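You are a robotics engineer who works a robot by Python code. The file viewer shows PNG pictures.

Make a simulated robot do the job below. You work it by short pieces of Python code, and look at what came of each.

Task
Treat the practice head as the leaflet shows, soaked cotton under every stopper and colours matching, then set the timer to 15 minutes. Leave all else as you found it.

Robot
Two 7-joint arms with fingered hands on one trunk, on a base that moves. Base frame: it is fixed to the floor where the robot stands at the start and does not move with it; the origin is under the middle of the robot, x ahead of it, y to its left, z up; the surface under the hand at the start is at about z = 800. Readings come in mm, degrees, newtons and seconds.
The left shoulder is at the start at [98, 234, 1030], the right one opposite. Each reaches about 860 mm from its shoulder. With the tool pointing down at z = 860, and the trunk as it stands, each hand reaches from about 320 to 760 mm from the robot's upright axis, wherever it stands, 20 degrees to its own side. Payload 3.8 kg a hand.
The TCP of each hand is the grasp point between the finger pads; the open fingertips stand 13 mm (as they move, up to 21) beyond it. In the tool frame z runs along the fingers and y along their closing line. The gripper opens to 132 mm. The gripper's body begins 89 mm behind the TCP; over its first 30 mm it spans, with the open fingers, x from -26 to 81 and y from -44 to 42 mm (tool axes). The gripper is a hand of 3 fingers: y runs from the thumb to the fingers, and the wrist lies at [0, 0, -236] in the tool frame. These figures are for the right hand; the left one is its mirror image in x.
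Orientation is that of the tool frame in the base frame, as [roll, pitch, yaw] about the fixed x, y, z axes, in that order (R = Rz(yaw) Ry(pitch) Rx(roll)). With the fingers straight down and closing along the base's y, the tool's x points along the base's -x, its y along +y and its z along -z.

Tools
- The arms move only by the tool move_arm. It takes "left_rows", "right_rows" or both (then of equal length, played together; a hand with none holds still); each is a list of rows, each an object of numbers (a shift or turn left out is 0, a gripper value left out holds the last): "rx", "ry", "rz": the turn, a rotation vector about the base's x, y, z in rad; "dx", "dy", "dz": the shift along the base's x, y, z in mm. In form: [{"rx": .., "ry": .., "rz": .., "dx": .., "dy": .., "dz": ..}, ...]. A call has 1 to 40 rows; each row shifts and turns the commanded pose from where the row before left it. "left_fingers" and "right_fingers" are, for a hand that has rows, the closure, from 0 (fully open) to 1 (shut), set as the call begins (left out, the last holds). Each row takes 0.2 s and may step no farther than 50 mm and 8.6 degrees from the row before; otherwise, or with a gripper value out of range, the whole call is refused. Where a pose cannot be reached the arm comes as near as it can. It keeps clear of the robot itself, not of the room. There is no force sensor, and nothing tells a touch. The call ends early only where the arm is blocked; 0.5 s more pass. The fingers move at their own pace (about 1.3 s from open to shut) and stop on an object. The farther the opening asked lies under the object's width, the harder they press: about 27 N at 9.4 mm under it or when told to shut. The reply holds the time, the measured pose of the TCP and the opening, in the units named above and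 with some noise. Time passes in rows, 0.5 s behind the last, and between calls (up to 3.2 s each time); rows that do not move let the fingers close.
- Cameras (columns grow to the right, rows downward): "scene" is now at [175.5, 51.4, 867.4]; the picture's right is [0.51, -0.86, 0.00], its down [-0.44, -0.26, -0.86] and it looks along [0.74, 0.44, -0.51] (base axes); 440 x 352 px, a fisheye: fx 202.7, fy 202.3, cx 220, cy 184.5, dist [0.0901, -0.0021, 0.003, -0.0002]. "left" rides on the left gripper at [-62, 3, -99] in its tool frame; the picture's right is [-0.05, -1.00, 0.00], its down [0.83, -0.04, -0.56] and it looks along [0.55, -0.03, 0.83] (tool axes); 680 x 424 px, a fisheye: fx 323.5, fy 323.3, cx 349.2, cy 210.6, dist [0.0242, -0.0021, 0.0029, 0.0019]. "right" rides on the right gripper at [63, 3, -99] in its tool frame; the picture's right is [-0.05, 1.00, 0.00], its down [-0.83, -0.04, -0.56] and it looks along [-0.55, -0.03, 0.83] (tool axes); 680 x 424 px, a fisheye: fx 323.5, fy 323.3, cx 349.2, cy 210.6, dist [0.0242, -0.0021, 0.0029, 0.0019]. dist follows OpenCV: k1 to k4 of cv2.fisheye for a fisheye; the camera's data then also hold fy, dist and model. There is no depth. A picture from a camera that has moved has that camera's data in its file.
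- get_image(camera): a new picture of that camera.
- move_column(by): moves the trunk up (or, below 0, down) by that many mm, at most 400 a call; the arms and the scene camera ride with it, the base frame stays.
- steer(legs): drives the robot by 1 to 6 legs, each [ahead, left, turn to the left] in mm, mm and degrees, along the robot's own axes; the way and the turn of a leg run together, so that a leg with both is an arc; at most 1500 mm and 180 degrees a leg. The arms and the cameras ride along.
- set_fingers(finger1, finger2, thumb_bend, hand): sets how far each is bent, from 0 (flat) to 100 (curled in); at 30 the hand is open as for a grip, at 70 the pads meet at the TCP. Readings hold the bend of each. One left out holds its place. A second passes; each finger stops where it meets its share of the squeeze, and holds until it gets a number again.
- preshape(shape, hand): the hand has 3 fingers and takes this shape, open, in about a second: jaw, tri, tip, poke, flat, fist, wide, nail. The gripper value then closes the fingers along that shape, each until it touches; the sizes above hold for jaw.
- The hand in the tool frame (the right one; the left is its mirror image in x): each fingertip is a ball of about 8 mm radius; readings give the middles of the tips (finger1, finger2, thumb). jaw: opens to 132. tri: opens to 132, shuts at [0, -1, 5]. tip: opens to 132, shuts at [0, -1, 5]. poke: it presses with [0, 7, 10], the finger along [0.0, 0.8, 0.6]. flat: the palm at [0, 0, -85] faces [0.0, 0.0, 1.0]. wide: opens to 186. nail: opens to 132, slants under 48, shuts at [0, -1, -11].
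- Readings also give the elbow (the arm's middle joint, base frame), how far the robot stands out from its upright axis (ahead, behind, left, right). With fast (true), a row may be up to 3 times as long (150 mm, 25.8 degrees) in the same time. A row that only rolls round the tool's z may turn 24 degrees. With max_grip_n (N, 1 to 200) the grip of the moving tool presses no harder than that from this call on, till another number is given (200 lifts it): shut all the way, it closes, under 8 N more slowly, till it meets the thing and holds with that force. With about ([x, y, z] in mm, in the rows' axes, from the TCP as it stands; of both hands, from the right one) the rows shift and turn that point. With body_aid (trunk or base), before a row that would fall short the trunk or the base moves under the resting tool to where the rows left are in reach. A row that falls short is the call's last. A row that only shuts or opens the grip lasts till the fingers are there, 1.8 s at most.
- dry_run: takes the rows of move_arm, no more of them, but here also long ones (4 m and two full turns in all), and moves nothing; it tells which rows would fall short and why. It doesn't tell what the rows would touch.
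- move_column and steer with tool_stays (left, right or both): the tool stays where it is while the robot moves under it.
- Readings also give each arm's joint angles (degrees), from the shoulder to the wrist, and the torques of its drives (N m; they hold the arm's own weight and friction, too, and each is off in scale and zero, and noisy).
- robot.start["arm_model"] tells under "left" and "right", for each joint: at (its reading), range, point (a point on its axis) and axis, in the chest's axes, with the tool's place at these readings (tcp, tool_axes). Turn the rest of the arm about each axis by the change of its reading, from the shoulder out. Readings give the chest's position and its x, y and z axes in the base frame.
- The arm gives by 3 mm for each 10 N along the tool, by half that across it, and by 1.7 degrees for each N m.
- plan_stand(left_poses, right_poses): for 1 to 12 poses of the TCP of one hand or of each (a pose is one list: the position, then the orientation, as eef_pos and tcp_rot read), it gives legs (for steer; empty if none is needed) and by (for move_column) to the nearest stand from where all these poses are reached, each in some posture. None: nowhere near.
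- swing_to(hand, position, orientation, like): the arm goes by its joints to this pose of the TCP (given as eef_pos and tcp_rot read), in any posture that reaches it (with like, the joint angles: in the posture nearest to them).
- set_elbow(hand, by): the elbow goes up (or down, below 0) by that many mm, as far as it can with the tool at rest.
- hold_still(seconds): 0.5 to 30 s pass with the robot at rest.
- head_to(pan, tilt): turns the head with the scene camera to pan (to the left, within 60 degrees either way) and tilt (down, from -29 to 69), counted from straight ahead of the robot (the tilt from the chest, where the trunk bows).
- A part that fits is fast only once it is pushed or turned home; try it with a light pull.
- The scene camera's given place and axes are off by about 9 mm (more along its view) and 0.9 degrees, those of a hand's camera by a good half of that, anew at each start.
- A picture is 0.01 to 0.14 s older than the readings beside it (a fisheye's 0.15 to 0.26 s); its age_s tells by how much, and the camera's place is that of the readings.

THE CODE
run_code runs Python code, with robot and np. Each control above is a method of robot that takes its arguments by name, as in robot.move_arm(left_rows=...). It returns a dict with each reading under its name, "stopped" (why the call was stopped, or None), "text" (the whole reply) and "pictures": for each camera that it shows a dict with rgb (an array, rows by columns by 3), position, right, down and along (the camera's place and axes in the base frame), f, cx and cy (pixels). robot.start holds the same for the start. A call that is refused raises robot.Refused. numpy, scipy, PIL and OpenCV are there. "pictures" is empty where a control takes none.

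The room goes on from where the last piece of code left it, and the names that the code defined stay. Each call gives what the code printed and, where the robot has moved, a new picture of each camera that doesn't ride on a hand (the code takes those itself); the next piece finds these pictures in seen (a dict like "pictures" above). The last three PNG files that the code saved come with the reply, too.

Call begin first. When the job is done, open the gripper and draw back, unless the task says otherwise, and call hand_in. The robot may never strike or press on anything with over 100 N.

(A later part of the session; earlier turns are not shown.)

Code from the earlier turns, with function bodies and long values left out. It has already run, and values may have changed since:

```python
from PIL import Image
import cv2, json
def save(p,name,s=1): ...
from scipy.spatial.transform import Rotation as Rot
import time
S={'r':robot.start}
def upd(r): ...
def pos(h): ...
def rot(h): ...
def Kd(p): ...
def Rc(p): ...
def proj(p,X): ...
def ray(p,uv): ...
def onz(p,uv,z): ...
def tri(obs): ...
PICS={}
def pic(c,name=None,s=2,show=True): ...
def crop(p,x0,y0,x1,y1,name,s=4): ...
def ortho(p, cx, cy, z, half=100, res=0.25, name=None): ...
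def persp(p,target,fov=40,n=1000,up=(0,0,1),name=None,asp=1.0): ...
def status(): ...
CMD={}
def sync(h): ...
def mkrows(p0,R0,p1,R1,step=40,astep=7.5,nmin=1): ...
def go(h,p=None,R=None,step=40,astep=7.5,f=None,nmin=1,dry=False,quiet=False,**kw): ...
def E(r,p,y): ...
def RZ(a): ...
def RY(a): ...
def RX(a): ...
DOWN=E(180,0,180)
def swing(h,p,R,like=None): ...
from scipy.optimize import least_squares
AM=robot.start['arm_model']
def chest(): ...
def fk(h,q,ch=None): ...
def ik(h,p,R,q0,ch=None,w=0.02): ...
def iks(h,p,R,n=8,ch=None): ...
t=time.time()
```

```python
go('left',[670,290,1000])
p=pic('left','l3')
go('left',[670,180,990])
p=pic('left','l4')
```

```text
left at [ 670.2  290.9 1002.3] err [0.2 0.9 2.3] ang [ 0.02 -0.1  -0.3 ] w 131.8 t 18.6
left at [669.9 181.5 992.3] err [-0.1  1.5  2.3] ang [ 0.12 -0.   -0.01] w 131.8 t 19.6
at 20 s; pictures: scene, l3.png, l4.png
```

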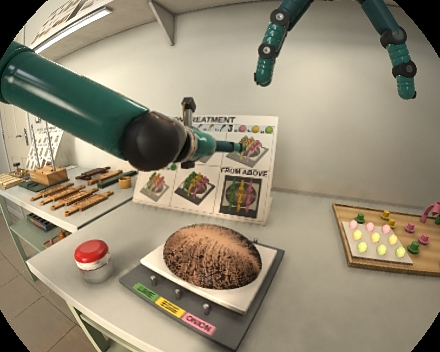

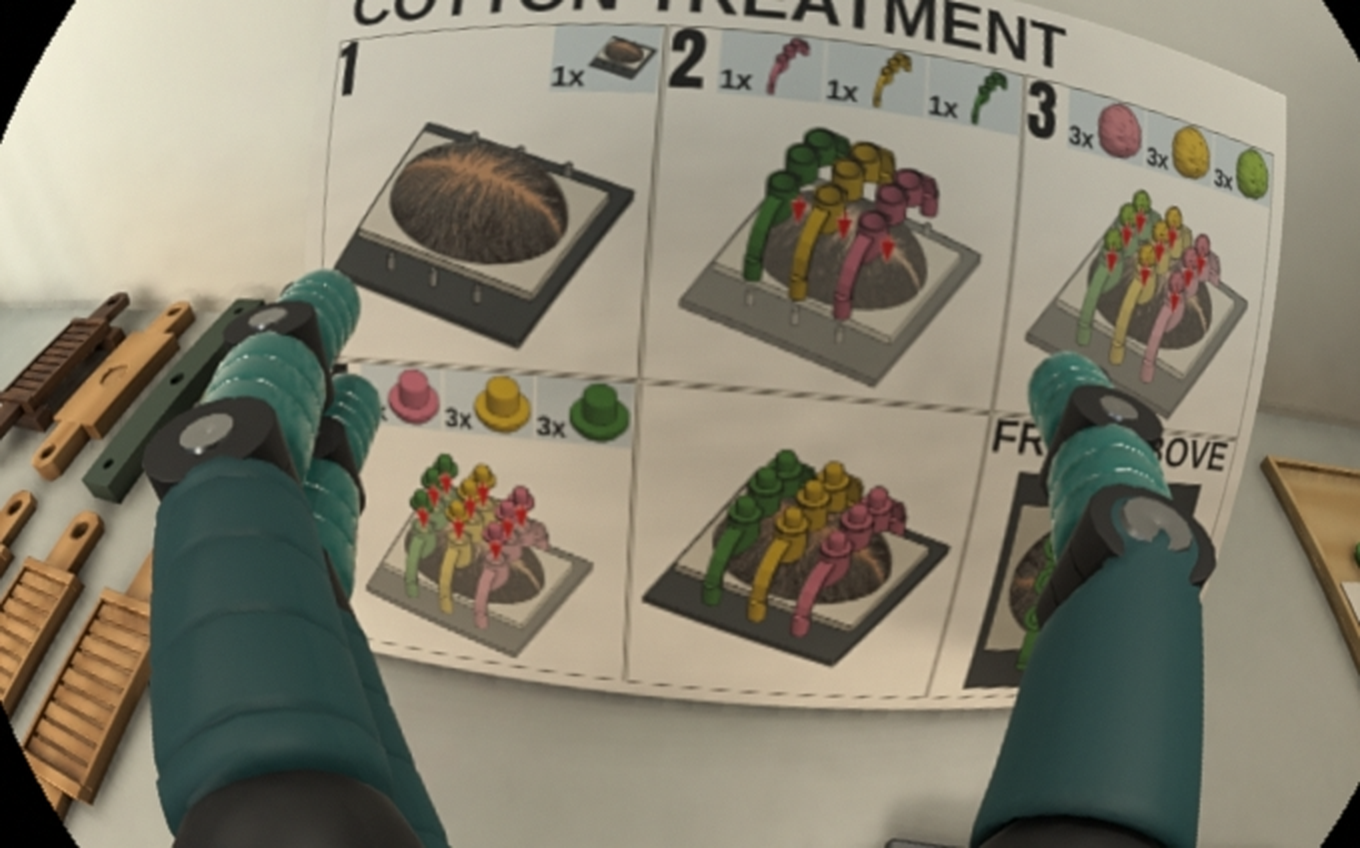

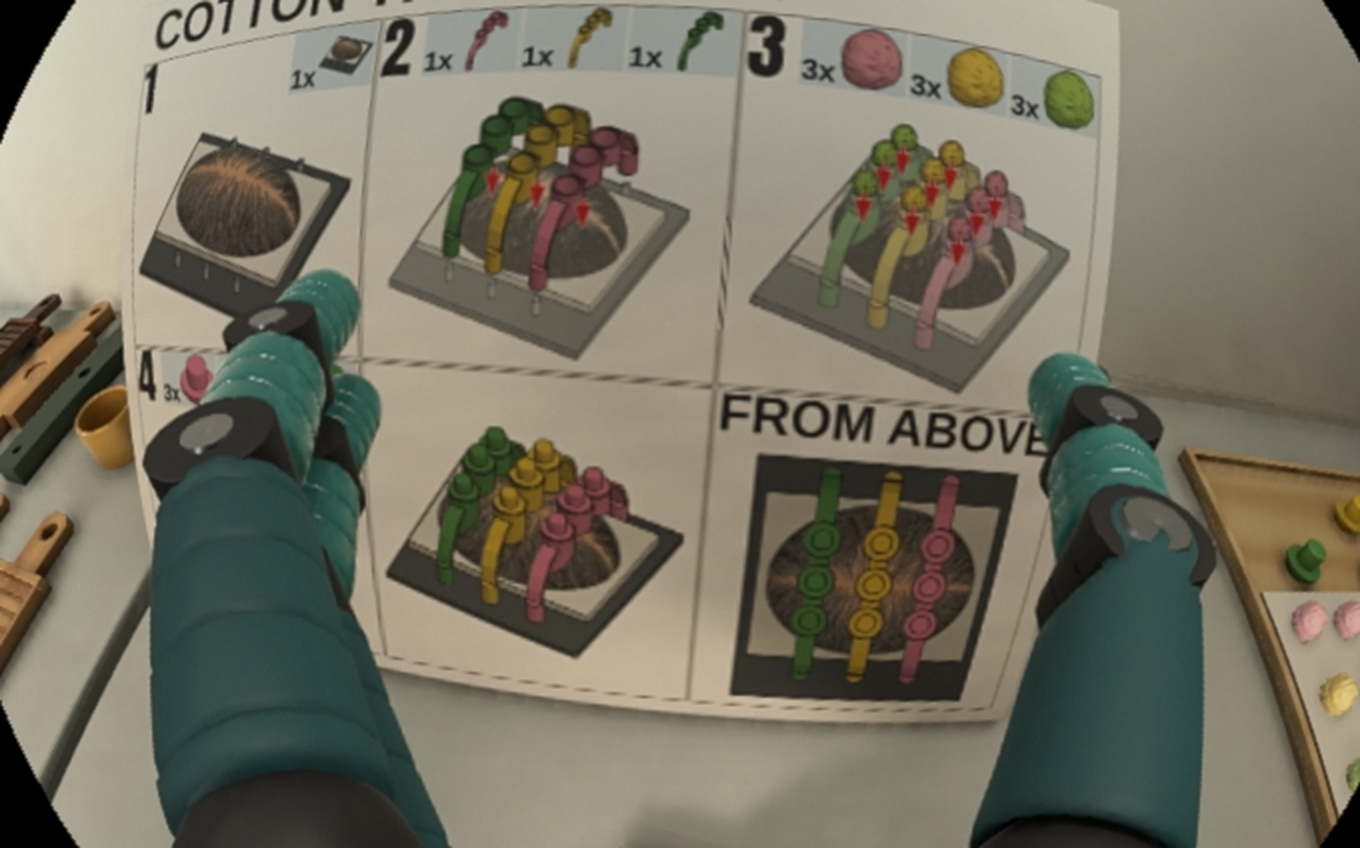

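```python
go('left',[560,330,1100])
go('left',[500,480,1100],RZ(-10)*RY(-70)*DOWN,dry=True)
def drypath(h,wps):
    p0,R0=CMD[h]; rows=[]
    for p,R in wps:
        rows+=mkrows(p0,R0,np.array(p,float),R,150,25); p0,R0=np.array(p,float),R
    r=robot.dry_run(**{h+'_rows':rows}); print(r['text'].split('\n')[0]); return r
W=[([430,60,1050],DOWN),([430,100,980],DOWN),([380,120,1000],RZ(-30)*RY(10)*DOWN),([450,60,1000],RZ(40)*RY(10)*DOWN),([480,40,990],RZ(80)*DOWN)]
for i in range(len(W)): drypath('right',W[:i+1])
status()
```

```text
left at [ 559.6  329.5 1099.8] err [-0.4 -0.5 -0.2] ang [ 0.1  -0.   -0.11] w 131.8 t 21.3
every row is in reach
left fingertips at the last pose, as now bent (base frame): [[522.0, 551.0, 1109.0], [514.0, 553.0, 1087.0], [491.0, 405.0, 1099.0]]
every row is in reach
every row is in reach
every row is in reach
every row is in reach
every row is in reach
left [559.6, 329.5, 1099.8] [179.4, 80.0, 179.3] w 131.8 jaw q [92.6, 94.5, -99.8, 130.4, -7.3, -52.8, -156.4]
right [439.8, -20.5, 1107.8] [-180.0, 0.0, 179.8] w 131.9 jaw q [97.0, 32.4, -48.8, 89.0, 92.2, -114.2, -12.5]
clock 21.3 stopped None base [0.5, -0.0, -0.1] trunk [-475.0, 7.0]
at 21 s; pictures: scene
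```

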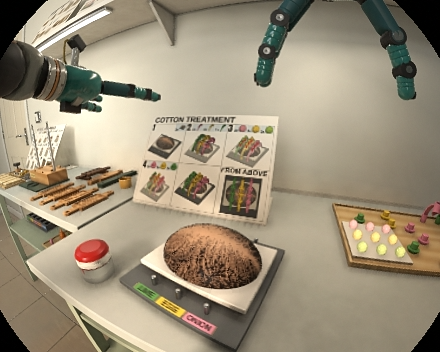

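```python
go('left',[500,480,1100],RZ(-10)*RY(-70)*DOWN)
def still(h,sec=0.5):
    return upd(robot.hold_still(seconds=sec))
def picavg(c,name=None,n=3,s=2,show=True):
    ps=[pic(c,show=False) for i in range(n)]
    p=dict(ps[-1]); p['rgb']=np.mean([q['rgb'].astype(float) for q in ps],0).round().astype(np.uint8)
    for k in ['position','right','down','along']: p[k]=np.mean([q[k] for q in ps],0)
    if c!='scene':
        p['tcp']=np.mean([q['tcp'] for q in ps],0); p['R']=Rot.concatenate([q['R'] for q in ps]).mean()
        p['sd']=np.std([q['tcp'] for q in ps],0)
    p['cam']=c; p['r']={k:v for k,v in S['r'].items() if k not in('pictures','text')}
    if name: PICS[name]=p
    if show: save(p,(name or c)+'.png',s)
    return p
for i,(P,R) in enumerate(W):
    go('right',P,R); still('right')
    p=picavg('right','c%d'%i); print(p['tcp'],p['sd'])
```

```text
left at [ 498.8  479.1 1099.8] err [-1.2 -0.9 -0.2] ang [-0.22 -0.06  0.24] w 131.8 t 22.9
right at [ 430.1   62.5 1050.7] err [0.1 2.5 0.7] ang [-0.1 -0.1 -0.1] w 131.9 t 24.0
[ 430.2   62.  1050.8] [0. 0. 0.]
right at [430.3  99.8 980.7] err [ 0.3 -0.2  0.7] ang [-0.  -0.1 -0.1] w 131.9 t 25.5
[430.1  99.4 980.5] [0. 0. 0.]
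right at [ 380.1  120.  1001.2] err [0.1 0.  1.2] ang [-0.19 -0.12  0.12] w 131.9 t 27.3
[ 380.5  119.8 1001.1] [0. 0. 0.]
right at [ 450.1   60.6 1001.2] err [0.1 0.6 1.2] ang [0.22 0.05 0.17] w 131.9 t 30.2
[ 449.9   60.7 1001.3] [0. 0. 0.]
right at [478.8  40.3 989.9] err [-1.2  0.3 -0.1] ang [-0.12 -0.08  0.2 ] w 131.9 t 32.2
[478.6  40.5 989.8] [0. 0. 0.]
at 33 s; pictures: scene, c2.png, c3.png, c4.png
```

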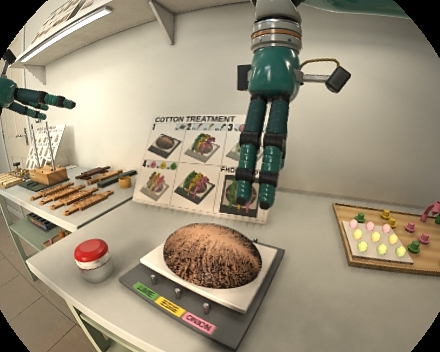

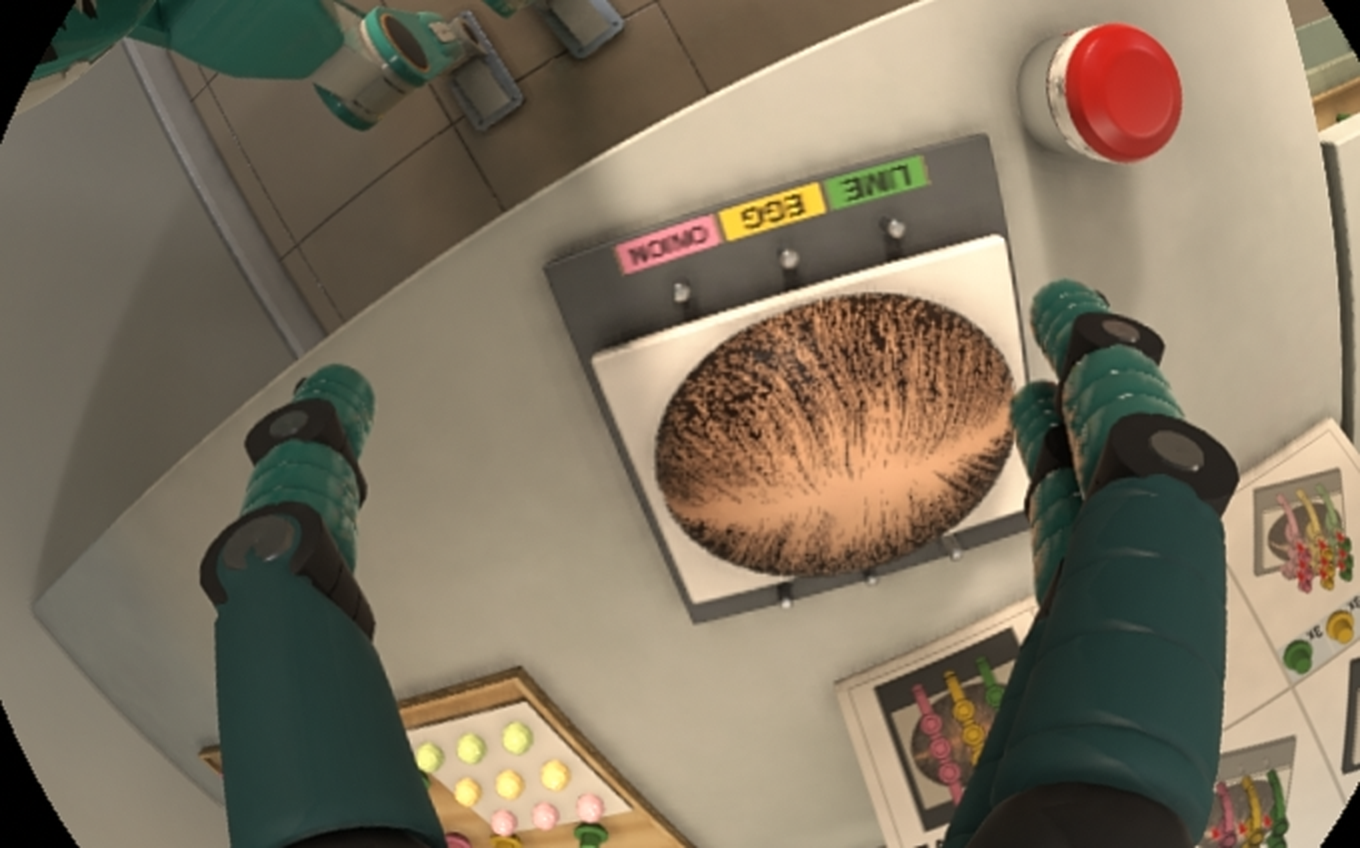

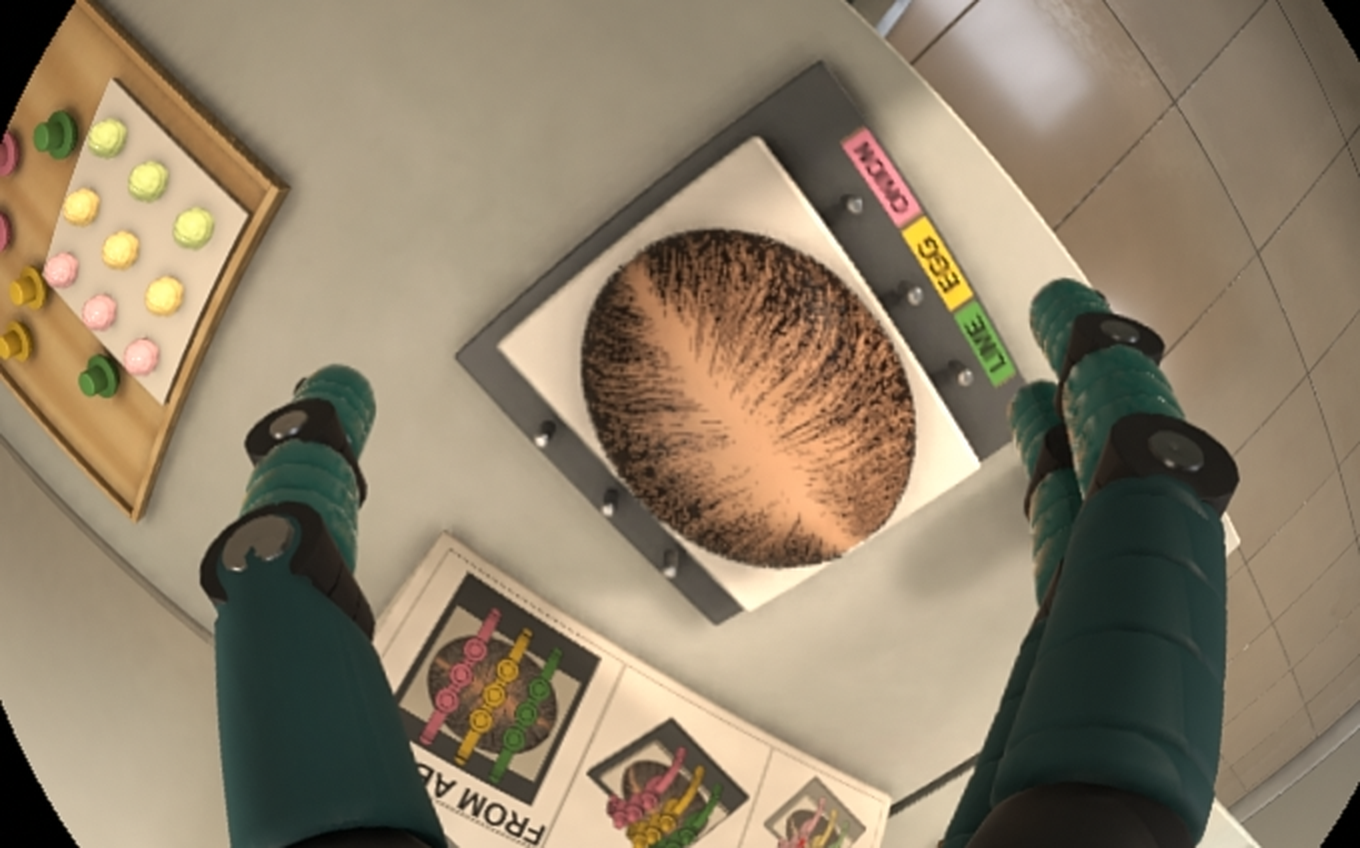

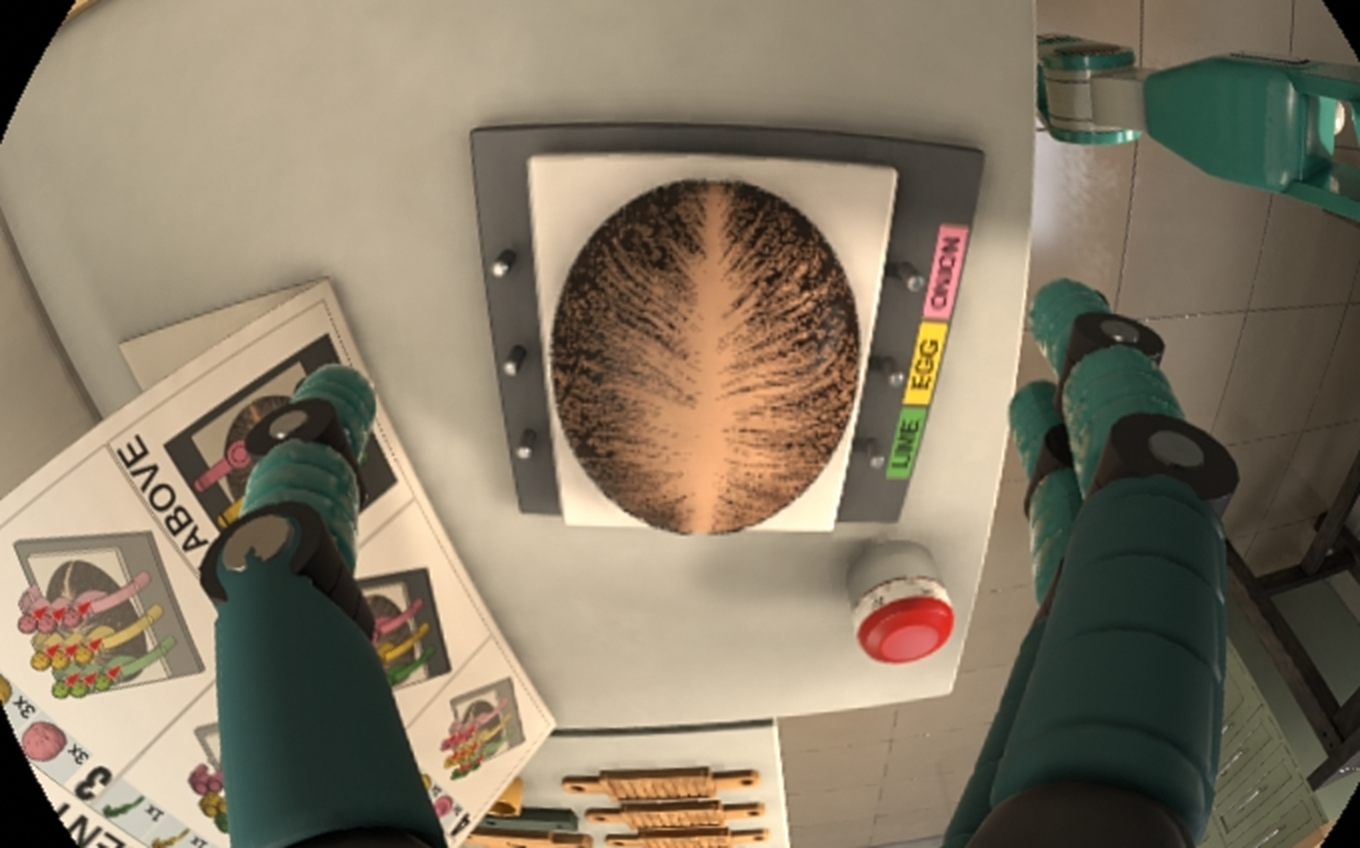

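```python
a=robot.get_image(camera='right'); b=robot.get_image(camera='right')
print(a.keys()); print(a['text']); print(np.abs(a['pictures']['right']['rgb'].astype(float)-b['pictures']['right']['rgb']).mean(),a['pictures']['right']['position'],b['pictures']['right']['position'])
W2=[([470,70,950],RZ(75)*RY(-12)*DOWN),([480,120,950],RZ(75)*RY(20)*DOWN),([470,110,960],RZ(30)*RX(20)*RY(10)*DOWN),([450,90,950],RZ(-14)*RY(10)*DOWN),([430,110,950],RZ(-14)*RX(25)*DOWN),([430,130,980],RZ(-60)*RY(10)*DOWN),([430,120,1000],RZ(-100)*RY(15)*DOWN),([520,60,950],RZ(-14)*RY(15)*DOWN)]
drypath('right',W2)
```

```text
dict_keys(['stopped', 'text', 'taken', 'pictures'])
taken
2.145472623011469 [ 465.3  -19.8 1089.9] [ 465.3  -19.8 1089.9]
right hand would fall short: row 3, 4, 5 (row 3: the arm is stretched; short by 6.0 mm and 4.0 degrees; another posture of the arm reaches the last pose; with body_aid the robot looks for a place from which the rows are in reach)
at 33 s; pictures: scene
```

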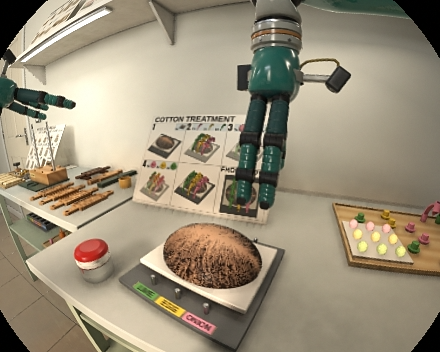

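```python
r=upd(robot.move_column(by=-90,tool_stays='both')); status(); print(r['chest position'],r['chest axes'],r['stands out'])
sync('left');sync('right')
drypath('right',W2)
```

```text
left [498.6, 478.5, 1101.0] [-179.9, 70.3, 170.3] w 131.8 jaw q [86.9, 140.8, -72.9, 121.5, -13.1, 8.7, -143.4]
right [478.7, 41.1, 991.4] [-179.7, 0.0, -100.0] w 131.9 jaw q [119.8, 31.6, -59.9, 85.0, 95.4, -106.3, -88.9]
clock 34.8 stopped None base [0.4, -0.0, -0.1] trunk [-385.0, 97.0]
[39.0, 0.5, 1086.2] [[0.902, 0.0, -0.4318], [0.0, 1.0, 0.0], [0.4318, 0.0, 0.902]] [565.0, 280.0, 587.0, 312.0]
every row is in reach
at 35 s; pictures: scene
```

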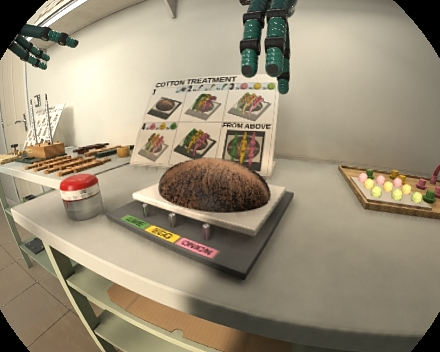

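```python
sift=cv2.SIFT_create(nfeatures=4000,contrastThreshold=0.02)
def fingermask(p):
    rgb=p['rgb'].astype(int); m=np.ones(rgb.shape[:2],np.uint8)*255
    if p.get('cam','right')=='right':
        cv2.fillPoly(m,[np.array([[95,424],[95,270],[120,200],[160,175],[195,185],[195,300],[230,424]]),np.array([[460,424],[500,290],[498,190],[515,130],[560,135],[628,230],[615,424]])],0)
    else:
        cv2.fillPoly(m,[np.array([[65,424],[65,220],[110,150],[165,128],[198,190],[190,310],[230,424]]),np.array([[480,424],[512,290],[508,175],[560,170],[615,270],[610,424]])],0)
    return m
def feats(p):
    if 'kp' not in p:
        g=cv2.cvtColor(p['rgb'],cv2.COLOR_RGB2GRAY); g=cv2.resize(g,None,fx=2,fy=2,interpolation=cv2.INTER_CUBIC)
        m=cv2.resize(fingermask(p),None,fx=2,fy=2,interpolation=cv2.INTER_NEAREST)
        k,d=sift.detectAndCompute(g,m)
        p['kp']=(np.array([x.pt for x in k])-0.25+0.5)/2-0.5; p['des']=d
    return p['kp'],p['des']
def tri2(pa,ua,pb,ub):
    da=ray(pa,ua);db=ray(pb,ub); w=pa['position']-pb['position']
    b=(da*db).sum(1); d=da@w; e=db@w; den=1-b*b
    s=(b*e-d)/den; t=(e-b*d)/den
    A=pa['position']+da*s[:,None];B=pb['position']+db*t[:,None]
    return (A+B)/2,np.linalg.norm(A-B,axis=1),s,t
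def match(pa,pb,tol=8,ratio=0.75):
    ka,da=feats(pa);kb,db=feats(pb)
    m=cv2.BFMatcher().knnMatch(da,db,k=2)
    I=np.array([[x.queryIdx,x.trainIdx] for x,y in m if x.distance<ratio*y.distance])
    if len(I)==0: return np.zeros((0,2),int),np.zeros((0,3))
    X,g,s,t=tri2(pa,ka[I[:,0]],pb,kb[I[:,1]])
    ok=(g<tol)&(s>50)&(t>50)&(X[:,2]>770)&(X[:,2]<1100)&(X[:,0]>280)
    return I[ok],X[ok]
I,X=match(PICS['c1'],PICS['c3']); print(len(I))
h=X[(np.hypot(X[:,0]-460,X[:,1]-110)<70)]; print(len(h),h[np.argsort(-h[:,2])][:15])
```

```text
252
9 [[ 505.05   96.3  1024.03]
 [ 430.71  109.15 1006.82]
 [ 476.91  111.99  872.53]
 [ 479.9   102.35  871.46]
 [ 453.05  116.76  869.69]
 [ 432.68   96.55  840.87]
 [ 430.41   70.26  836.3 ]
 [ 430.29   75.69  835.9 ]
 [ 400.67   97.38  817.61]]
at 35 s; pictures: none, as the robot has not moved
```

```python
for i,(P,R) in enumerate(W2):
    go('right',P,R); still('right'); still('right')
    p=picavg('right','c%d'%(i+5),show=i in(0,3,7))
```

```text
right at [470.8  67.9 948.8] err [ 0.8 -2.1 -1.2] ang [0.   0.4  0.08] w 131.9 t 35.7
right at [480.3 118.6 949.3] err [ 0.3 -1.4 -0.7] ang [-0.05  0.21  0.03] w 131.9 t 38.1
right at [469.5 109.2 959.6] err [-0.5 -0.8 -0.4] ang [ 0.2  -0.1   0.03] w 131.9 t 40.9
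right at [450.2  89.8 947.6] err [ 0.2 -0.2 -2.4] ang [ 0.02  0.1  -0.1 ] w 131.9 t 43.6
right at [430.  110.9 948.2] err [ 0.   0.9 -1.8] ang [ 0.39 -0.1   0.  ] w 131.9 t 45.9
right at [429.8 129.9 980.5] err [-0.2 -0.1  0.5] ang [-0.07 -0.27 -0.03] w 131.9 t 48.6
right at [429.9 120.1 999.2] err [-0.1  0.1 -0.8] ang [-0.03 -0.19 -0.15] w 131.9 t 51.2
right at [520.2  59.4 949.8] err [ 0.2 -0.6 -0.2] ang [0.42 0.1  0.4 ] w 131.9 t 55.0
at 56 s; pictures: scene, c5.png, c8.png, c12.png
```

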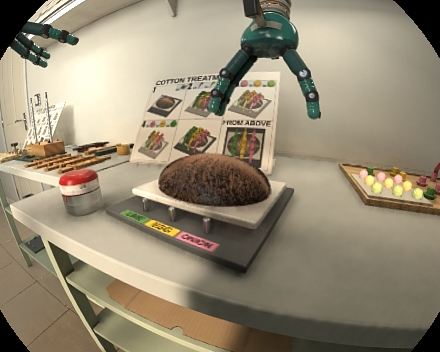

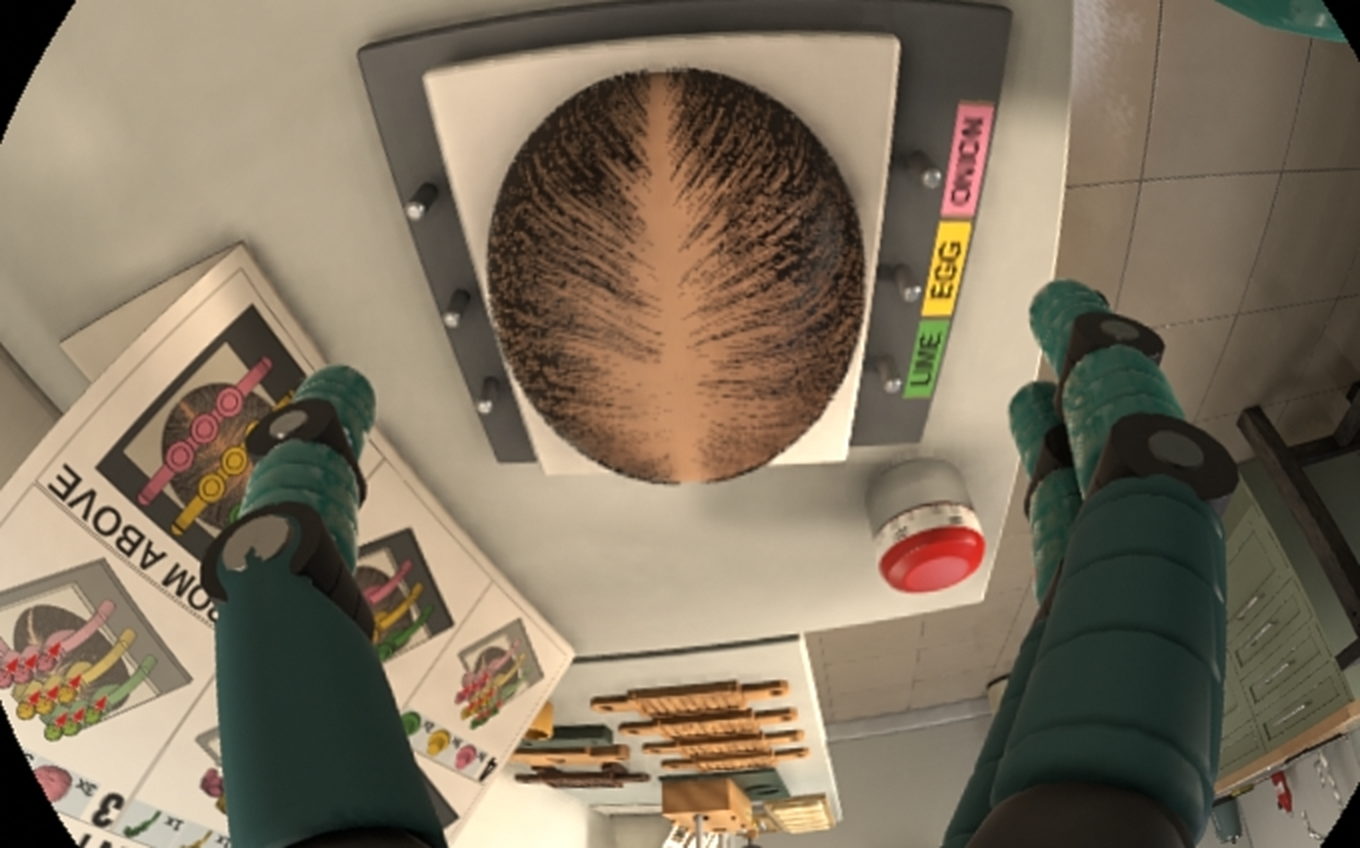

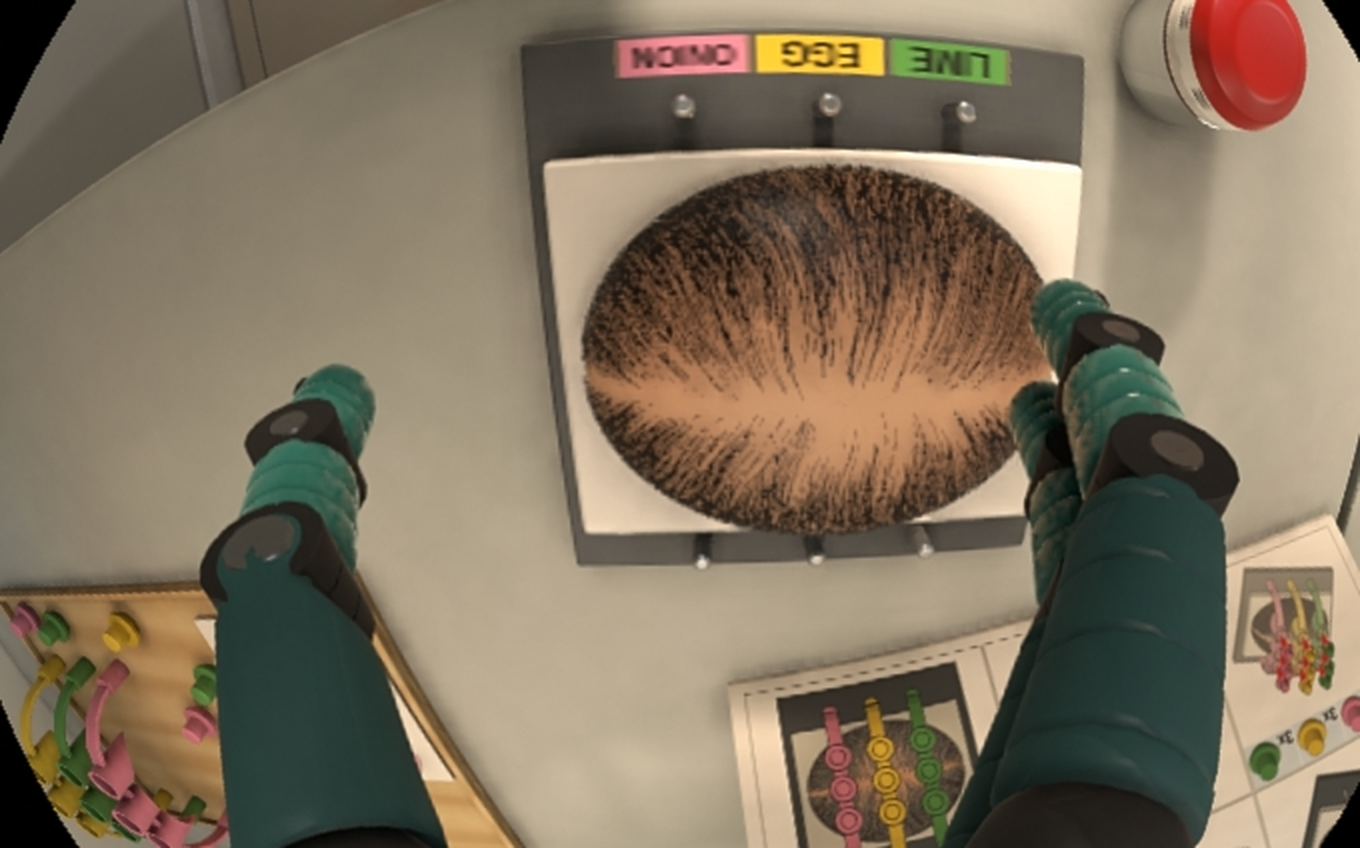

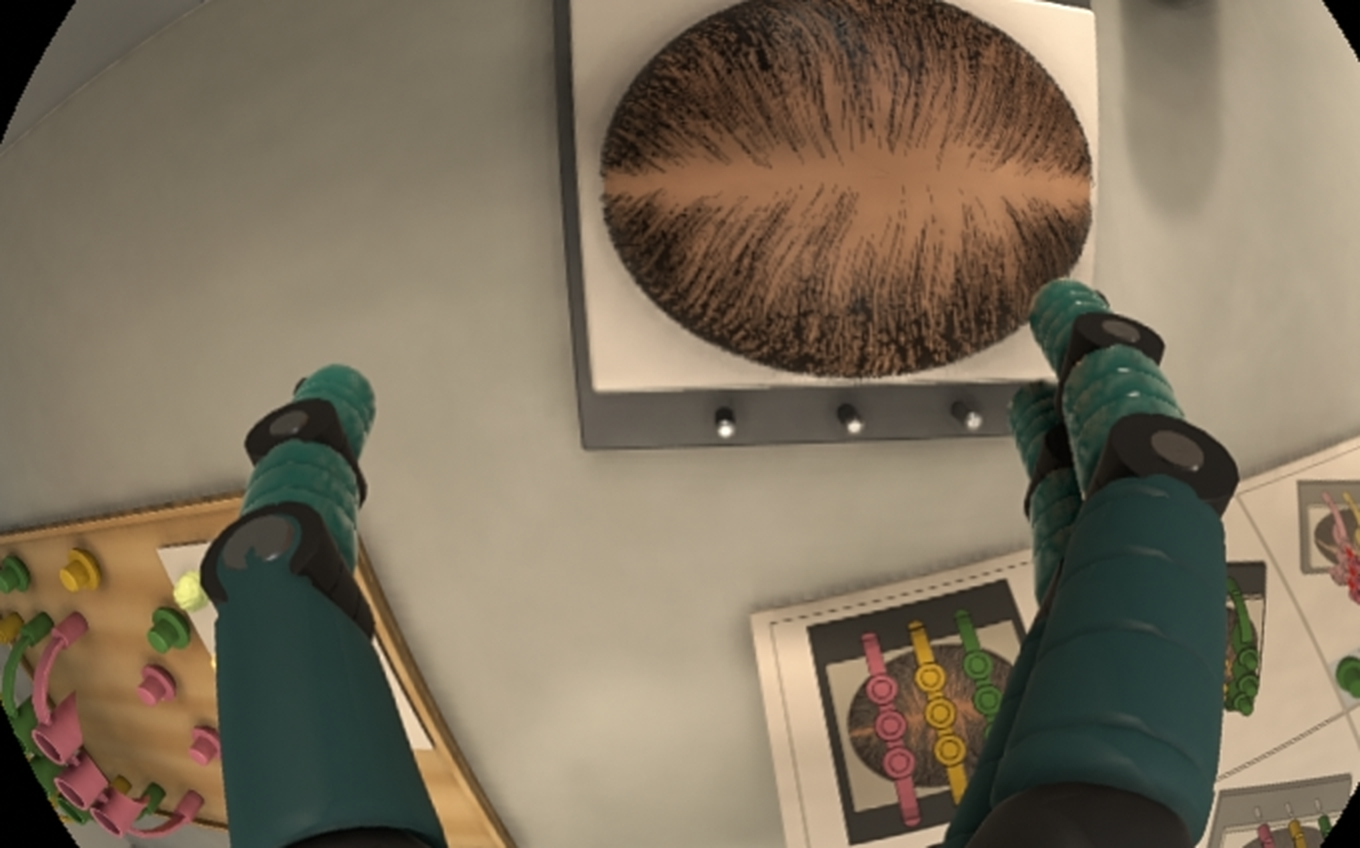

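```python
from scipy.sparse import lil_matrix
def nominal(names):
    T=[];Rr=[]
    for n in names:
        p=PICS[n]; T.append(p['R'].inv().apply(p['position']-p['tcp'])); Rr.append(p['R'].inv()*Rot.from_matrix(Rc(p).T))
    return np.mean(T,0),Rot.concatenate(Rr).mean(),np.std(T,0)
names=['c%d'%i for i in range(13)]
t0,R0,sd=nominal(names); print(t0,sd,R0.as_matrix().T)
NOM={'right':(t0,R0)}
def tracks(names,tol=8):
    par={}
    def find(a):
        while par.setdefault(a,a)!=a: a=par[a]
        return a
    for i in range(len(names)):
        for j in range(i+1,len(names)):
            I,X=match(PICS[names[i]],PICS[names[j]],tol,0.7)
            for a,b in I: par[find((i,a))]=find((j,b))
    G={}
    for k in list(par): G.setdefault(find(k),[]).append(k)
    return [g for g in G.values() if len(g)>=3 and len(set(i for i,a in g))==len(g)]
def camfrom(p,tcp,R,t,Rm):
    q={k:p[k] for k in ('f','fy','cx','cy','dist','rgb')}
    q['position']=tcp+R.apply(t); M=(R*Rm).as_matrix().T; q['right'],q['down'],q['along']=M
    return q
def BA(names,T,t0,R0,sp=0.5,sa=0.12,intr=False,fixmount=False):
    P=[PICS[n] for n in names]; X0=[];obs=[]
    for g in T:
        X,e=tri([(P[i],P[i]['kp'][a]) for i,a in g])
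        if np.abs(e).max()<12 and np.linalg.norm(X-P[g[0][0]]['position'])<700:
            for i,a in g: obs.append((i,len(X0),*P[i]['kp'][a]))
            X0.append(X)
    obs=np.array(obs); ci=obs[:,0].astype(int); pi=obs[:,1].astype(int); uv=obs[:,2:]; n=len(P); m=len(X0); k0=9
    def cams(x):
        out=[]
        for i,p in enumerate(P):
            d=x[k0+6*i:k0+6*i+6]
            c=camfrom(p,p['tcp']+d[:3],Rot.from_rotvec(np.radians(d[3:]))*p['R'],t0+x[:3],Rot.from_rotvec(np.radians(x[3:6]))*R0)
            c['cx']=c['cx']+x[6]; c['cy']=c['cy']+x[7]; c['f']=c['f']+x[8]; c['fy']=c['fy']+x[8]
            out.append(c)
        return out
    def f(x):
        C=cams(x); X=x[k0+6*n:].reshape(-1,3); r=np.zeros((len(obs),2))
        for i in range(n): s=ci==i; r[s]=proj(C[i],X[pi[s]])-uv[s]
        nr=np.linalg.norm(r,axis=1,keepdims=True)/0.3+1e-9
        r=r/0.3*np.sqrt(np.log1p(nr**2))/nr
        return np.r_[r.ravel(),(x[k0:k0+6*n].reshape(n,6)/[sp,sp,sp,sa,sa,sa]).ravel(),x[:3]/(0.001 if fixmount else 5),x[3:6]/(0.0001 if fixmount else .6),x[6:9]/(3 if intr else 0.001)]
    x=np.r_[np.zeros(k0+6*n),np.ravel(X0)]
    A=lil_matrix((2*len(obs)+6*n+k0,len(x)),dtype=int)
    for o in range(len(obs)):
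        A[2*o:2*o+2,:k0]=1; A[2*o:2*o+2,k0+6*ci[o]:k0+6*ci[o]+6]=1; A[2*o:2*o+2,k0+6*n+3*pi[o]:k0+6*n+3*pi[o]+3]=1
    for j in range(6*n): A[2*len(obs)+j,k0+j]=1
    for j in range(k0): A[2*len(obs)+6*n+j,j]=1
    from scipy.optimize._numdiff import approx_derivative, group_columns
    import scipy.sparse as sps, scipy.sparse.linalg as spl
    A=A.tocsr(); gr=group_columns(A); lam=1e-4; r=f(x)
    for it in range(40):
        J=approx_derivative(f,x,method='2-point',abs_step=1e-5,sparsity=(A,gr),f0=r).tocsr(); H=(J.T@J).tocsc(); g=J.T@r
        for k in range(8):
            dx=-spl.spsolve(H+lam*sps.diags(H.diagonal())+1e-9*sps.eye(len(x)),g); rn=f(x+dx)
            if rn@rn<r@r: break
            lam*=10
        imp=r@r-rn@rn
        if imp>0: x=x+dx; r=rn; lam=max(lam/10,1e-9)
        if imp<0.02: break
    C=cams(x); X=x[k0+6*n:].reshape(-1,3)
    e=np.concatenate([np.linalg.norm(proj(C[i],X[pi[ci==i]])-uv[ci==i],axis=1) for i in range(n)])
    print('it',it,'pts',m,'obs',len(obs),np.bincount(ci),'med err',np.median(e),'mount',x[:k0])
    print(x[k0:k0+6*n].reshape(n,6))
    return t0+x[:3],Rot.from_rotvec(np.radians(x[3:6]))*R0,C,X,x
t=time.time();T=tracks(names);print(len(T),time.time()-t)
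tR,RR,C,X,x=BA(names,T,t0,R0);print(time.time()-t)
_=BA(names,T,t0,R0,intr=True)
```

```text
[ 62.1    3.16 -99.75] [0.75 0.98 0.63] [[-0.05  1.   -0.  ]
 [-0.83 -0.04 -0.56]
 [-0.55 -0.03  0.83]]
854 33.82974886894226
it 39 pts 830 obs 3743 [357 368 204 369 285 360 287 215 282 344 288 226 158] med err 0.1541178844845522 mount [-0.56  1.84  0.42  0.05 -0.51  0.14 -0.   -0.    0.  ]
[[-0.49 -0.76  0.22  0.04 -0.04  0.04]
 [ 0.27 -0.47  0.06  0.02 -0.03  0.05]
 [ 0.06  0.54 -0.79  0.03 -0.06  0.01]
 [-0.3   0.02 -0.61 -0.08 -0.03  0.12]
 [-0.26  0.09  0.82  0.06  0.03 -0.05]
 [ 0.47  0.09 -0.53 -0.05  0.08  0.08]
 [-0.22  0.09 -0.28 -0.01  0.01 -0.07]
 [ 1.01  0.14 -0.24 -0.01  0.03 -0.02]
 [-0.24 -0.12  0.42  0.03 -0.05 -0.05]
 [ 0.16 -0.07  1.24 -0.07  0.05  0.01]
 [ 0.14  0.71 -0.38  0.11  0.05 -0.01]
 [-0.   -0.43  0.4  -0.01  0.08  0.01]
 [-0.6   0.18 -0.32 -0.08 -0.05 -0.04]]
49.91812038421631
it 39 pts 830 obs 3743 [357 368 204 369 285 360 287 215 282 344 288 226 158] med err 0.15287116836879655 mount [ 0.03  1.45  0.22  0.11 -0.41  0.08 -0.67 -0.88  0.56]
[[-0.54 -0.77  0.27  0.04 -0.04  0.04]
 [ 0.25 -0.46  0.03  0.03 -0.05  0.03]
 [ 0.04  0.53 -0.77  0.01 -0.06 -0.02]
 [-0.25  0.   -0.5  -0.1  -0.03  0.11]
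 [-0.27  0.04  0.8   0.07  0.01 -0.06]
 [ 0.4   0.05 -0.58 -0.01  0.08  0.07]
 [-0.3   0.16 -0.25 -0.02 -0.03 -0.08]
 [ 1.05  0.19 -0.21 -0.03  0.05 -0.02]
 [-0.17 -0.07  0.36  0.03 -0.06 -0.06]
 [ 0.21 -0.13  1.23 -0.04  0.08  0.02]
 [ 0.14  0.75 -0.46  0.09  0.04 -0.01]
 [ 0.08 -0.43  0.43 -0.01  0.11  0.03]
 [-0.61  0.18 -0.32 -0.08 -0.06  0.01]]
at 56 s; pictures: none, as the robot has not moved
```

```python
tR,RR,C,Xmap,x=_
MOUNT={'right':(tR,RR,x[6:9])}
CAL={n:c for n,c in zip(names,C)}
def cal(p,h=None):
    h=h or p['cam']; t,Rm,di=MOUNT[h]; tn,Rn=NOM[h]
    R2=Rot.from_matrix(Rc(p).T)*Rn.inv(); R=Rot.concatenate([R2,p['R']]).mean()
    tcp=(p['tcp']+p['position']-R2.apply(tn))/2
    c=camfrom(p,tcp,R,t,Rm); c['cx']+=di[0];c['cy']+=di[1];c['f']+=di[2];c['fy']+=di[2]; c['tcp']=tcp;c['R']=R;c['cam']=h
    return c
obsP={'nP':{'c8':(682,104),'c5':(931,178),'c3':(853,205),'c4':(914,283),'c2':(681,293)},
'nY':{'c8':(830,103),'c5':(911,292),'c3':(915,296),'c4':(896,378),'c2':(789,258)},
'nG':{'c8':(966,111),'c5':(892,384),'c3':(965,377),'c4':(877,460),'c2':(896,228)},
'fP':{'c8':(702,561),'c5':(415,211),'c3':(542,440),'c4':(500,269),'c12':(725,428)},
'fY':{'c8':(816,557),'c5':(451,320),'c3':(608,509),'c4':(511,367),'c12':(854,425)},
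'fG':{'c8':(925,548),'c5':(486,406),'c3':(669,570),'c4':(524,451),'c12':(974,420)}}
def U(uv,s=2): return (np.array(uv,float)+.5)/s-.5
PEG={}
for k,o in obsP.items():
    X,e=tri([(CAL[n],U(uv)) for n,uv in o.items()]); PEG[k]=X; print(k,X,np.abs(e).max())
for c in 'PYG':
    d=PEG['f'+c]-PEG['n'+c]; print(c,np.linalg.norm(d),np.degrees(np.arctan2(d[1],d[0])),(PEG['f'+c]+PEG['n'+c])/2)
print(tri([(CAL['c8'],U((579,565))),(CAL['c5'],U((359,51))),(CAL['c12'],U((585,448))),(CAL['c3'],U((457,356)))]))
print(tri([(CAL['c8'],U((755,35))),(CAL['c5'],U((972,221))),(CAL['c4'],U((948,323))),(CAL['c3'],U((923,218)))]))
ims=[]
for k in PEG:
    ims.append(np.concatenate([ortho(CAL[n],PEG[k][0],PEG[k][1],PEG[k][2],half=15,res=0.15) for n in ['c8','c5','c6','c7','c9','c10','c12']],1))
Image.fromarray(np.concatenate(ims,0)).save('pegs.png')
```

```text
nP [393.07 102.04 829.18] 1.2
nY [405.45 150.79 828.33] 0.5
nG [418.28 198.91 828.3 ] 0.3
fP [570.37  55.54 828.96] 0.6
fY [583.41 103.78 828.91] 0.8
fG [596.15 152.68 827.7 ] 0.7
P 183.2932394902659 -14.695130742161536 [481.72  78.79 829.07]
Y 184.06744344705226 -14.796304962860637 [494.43 127.28 828.62]
G 183.77718736448105 -14.571471183530104 [507.22 175.79 828.  ]
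(array([567.8 ,  -4.35, 812.13]), [array([ 0. , -0.7]), array([-0.1,  0.6]), array([-0.2, -0.2]), array([-0.6,  0.2])])
(array([373.8 , 134.3 , 813.54]), [array([-0.2,  0.2]), array([-0.5,  0.5]), array([-0.5,  0.3]), array([ 0.4, -1.1])])
at 56 s; pictures: pegs.png
```

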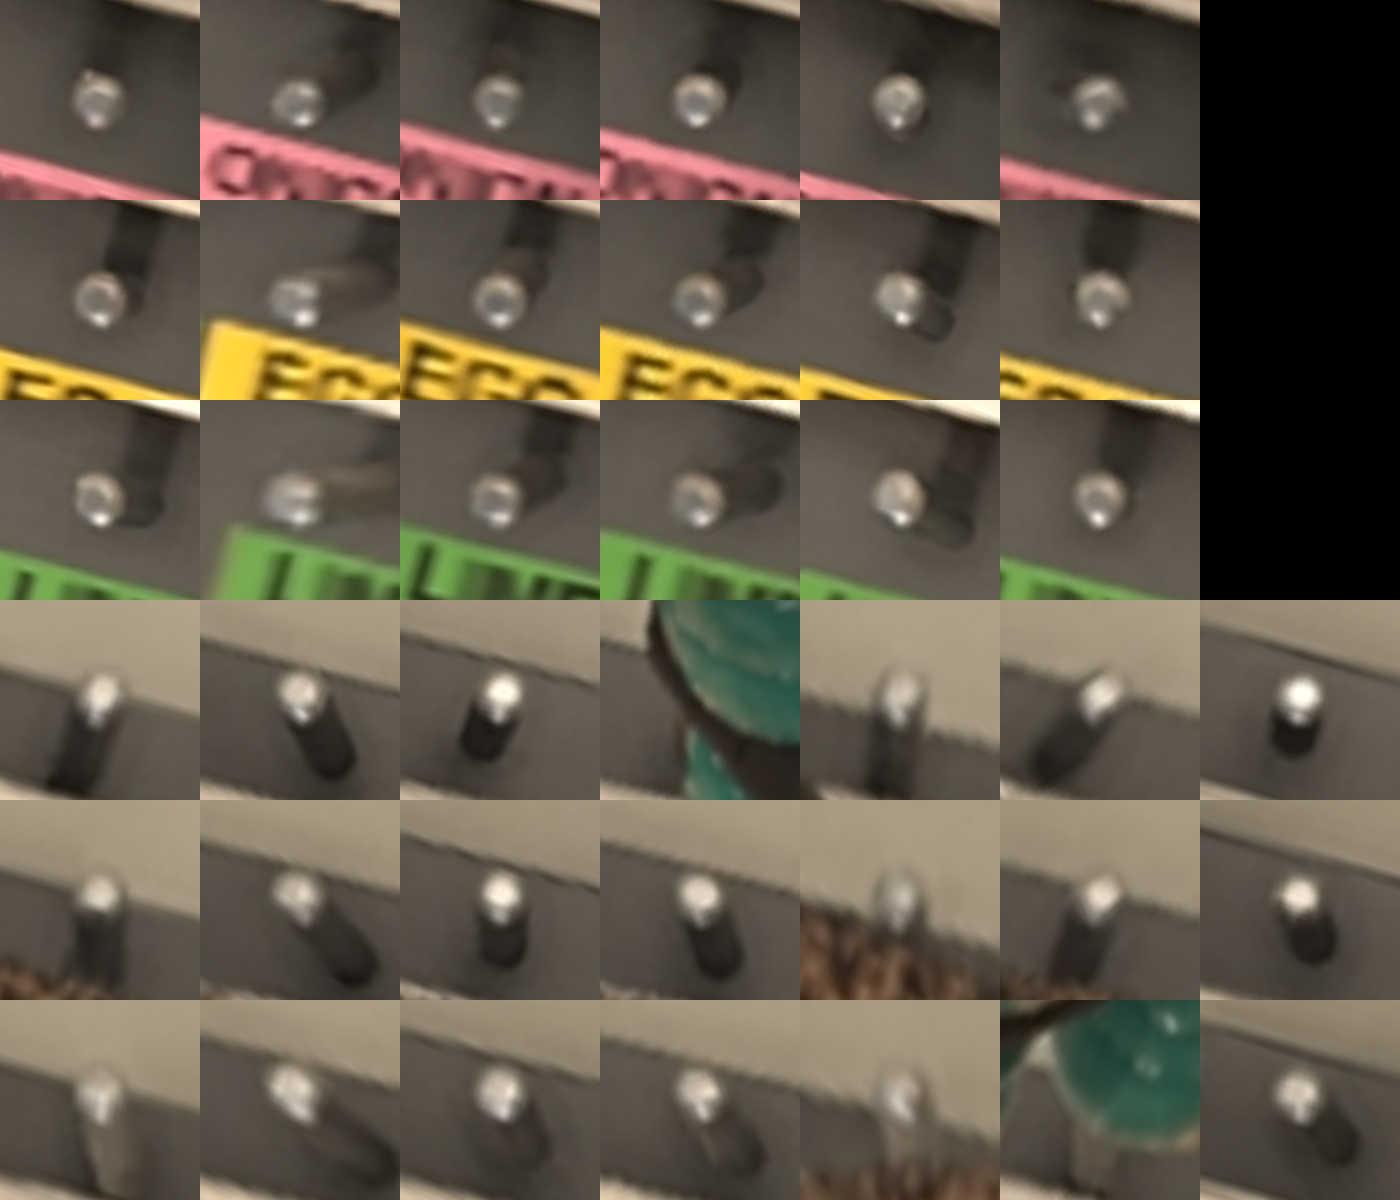

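```python
HC=np.array([494.5,127.3]); HA=-14.7
def look(h,name,show=True,s=2,n=3):
    still(h); p=picavg(h,name,n=n,s=s,show=show); c=cal(p); CAL[name]=c; return c
upd(robot.head_to(pan=-35,tilt=10))
W3=[([520,-50,1000],RZ(-14)*DOWN),([600,-250,990],RZ(-10)*DOWN),([580,-450,1000],RZ(-20)*DOWN)]
drypath('right',W3)
go('right',*W3[0]);go('right',*W3[1]); print(S['r']['right_elbow'])
look('right','t0')
go('right',*W3[2]); print(S['r']['right_elbow'],S['r']['stands out'])
look('right','t1');status()
```

```text
every row is in reach
right at [518.3 -49.5 999.7] err [-1.7  0.5 -0.3] ang [ 0.07 -0.12  0.1 ] w 131.9 t 58.9
right at [ 598.  -250.9  988.9] err [-2.  -0.9 -1.1] ang [0.51 0.01 0.1 ] w 131.9 t 60.5
[346.2, -405.6, 1170.3]
right at [ 578.8 -449.8 1000.3] err [-1.2  0.2  0.3] ang [0.54 0.02 0.1 ] w 131.9 t 62.6
[286.5, -471.8, 1173.8] [627.0, 280.0, 588.0, 541.0]
left [497.4, 479.3, 1099.7] [-179.8, 69.9, 170.4] w 131.8 jaw q [87.0, 140.2, -73.5, 121.3, -15.0, 8.8, -141.9]
right [578.8, -449.4, 1000.2] [179.6, -0.1, 160.0] w 131.9 jaw q [115.4, 80.4, -76.4, 63.3, 99.9, -100.9, -59.9]
clock 63.1 stopped None base [0.4, -0.0, -0.1] trunk [-384.0, 97.0]
at 63 s; pictures: scene, t0.png, t1.png
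```

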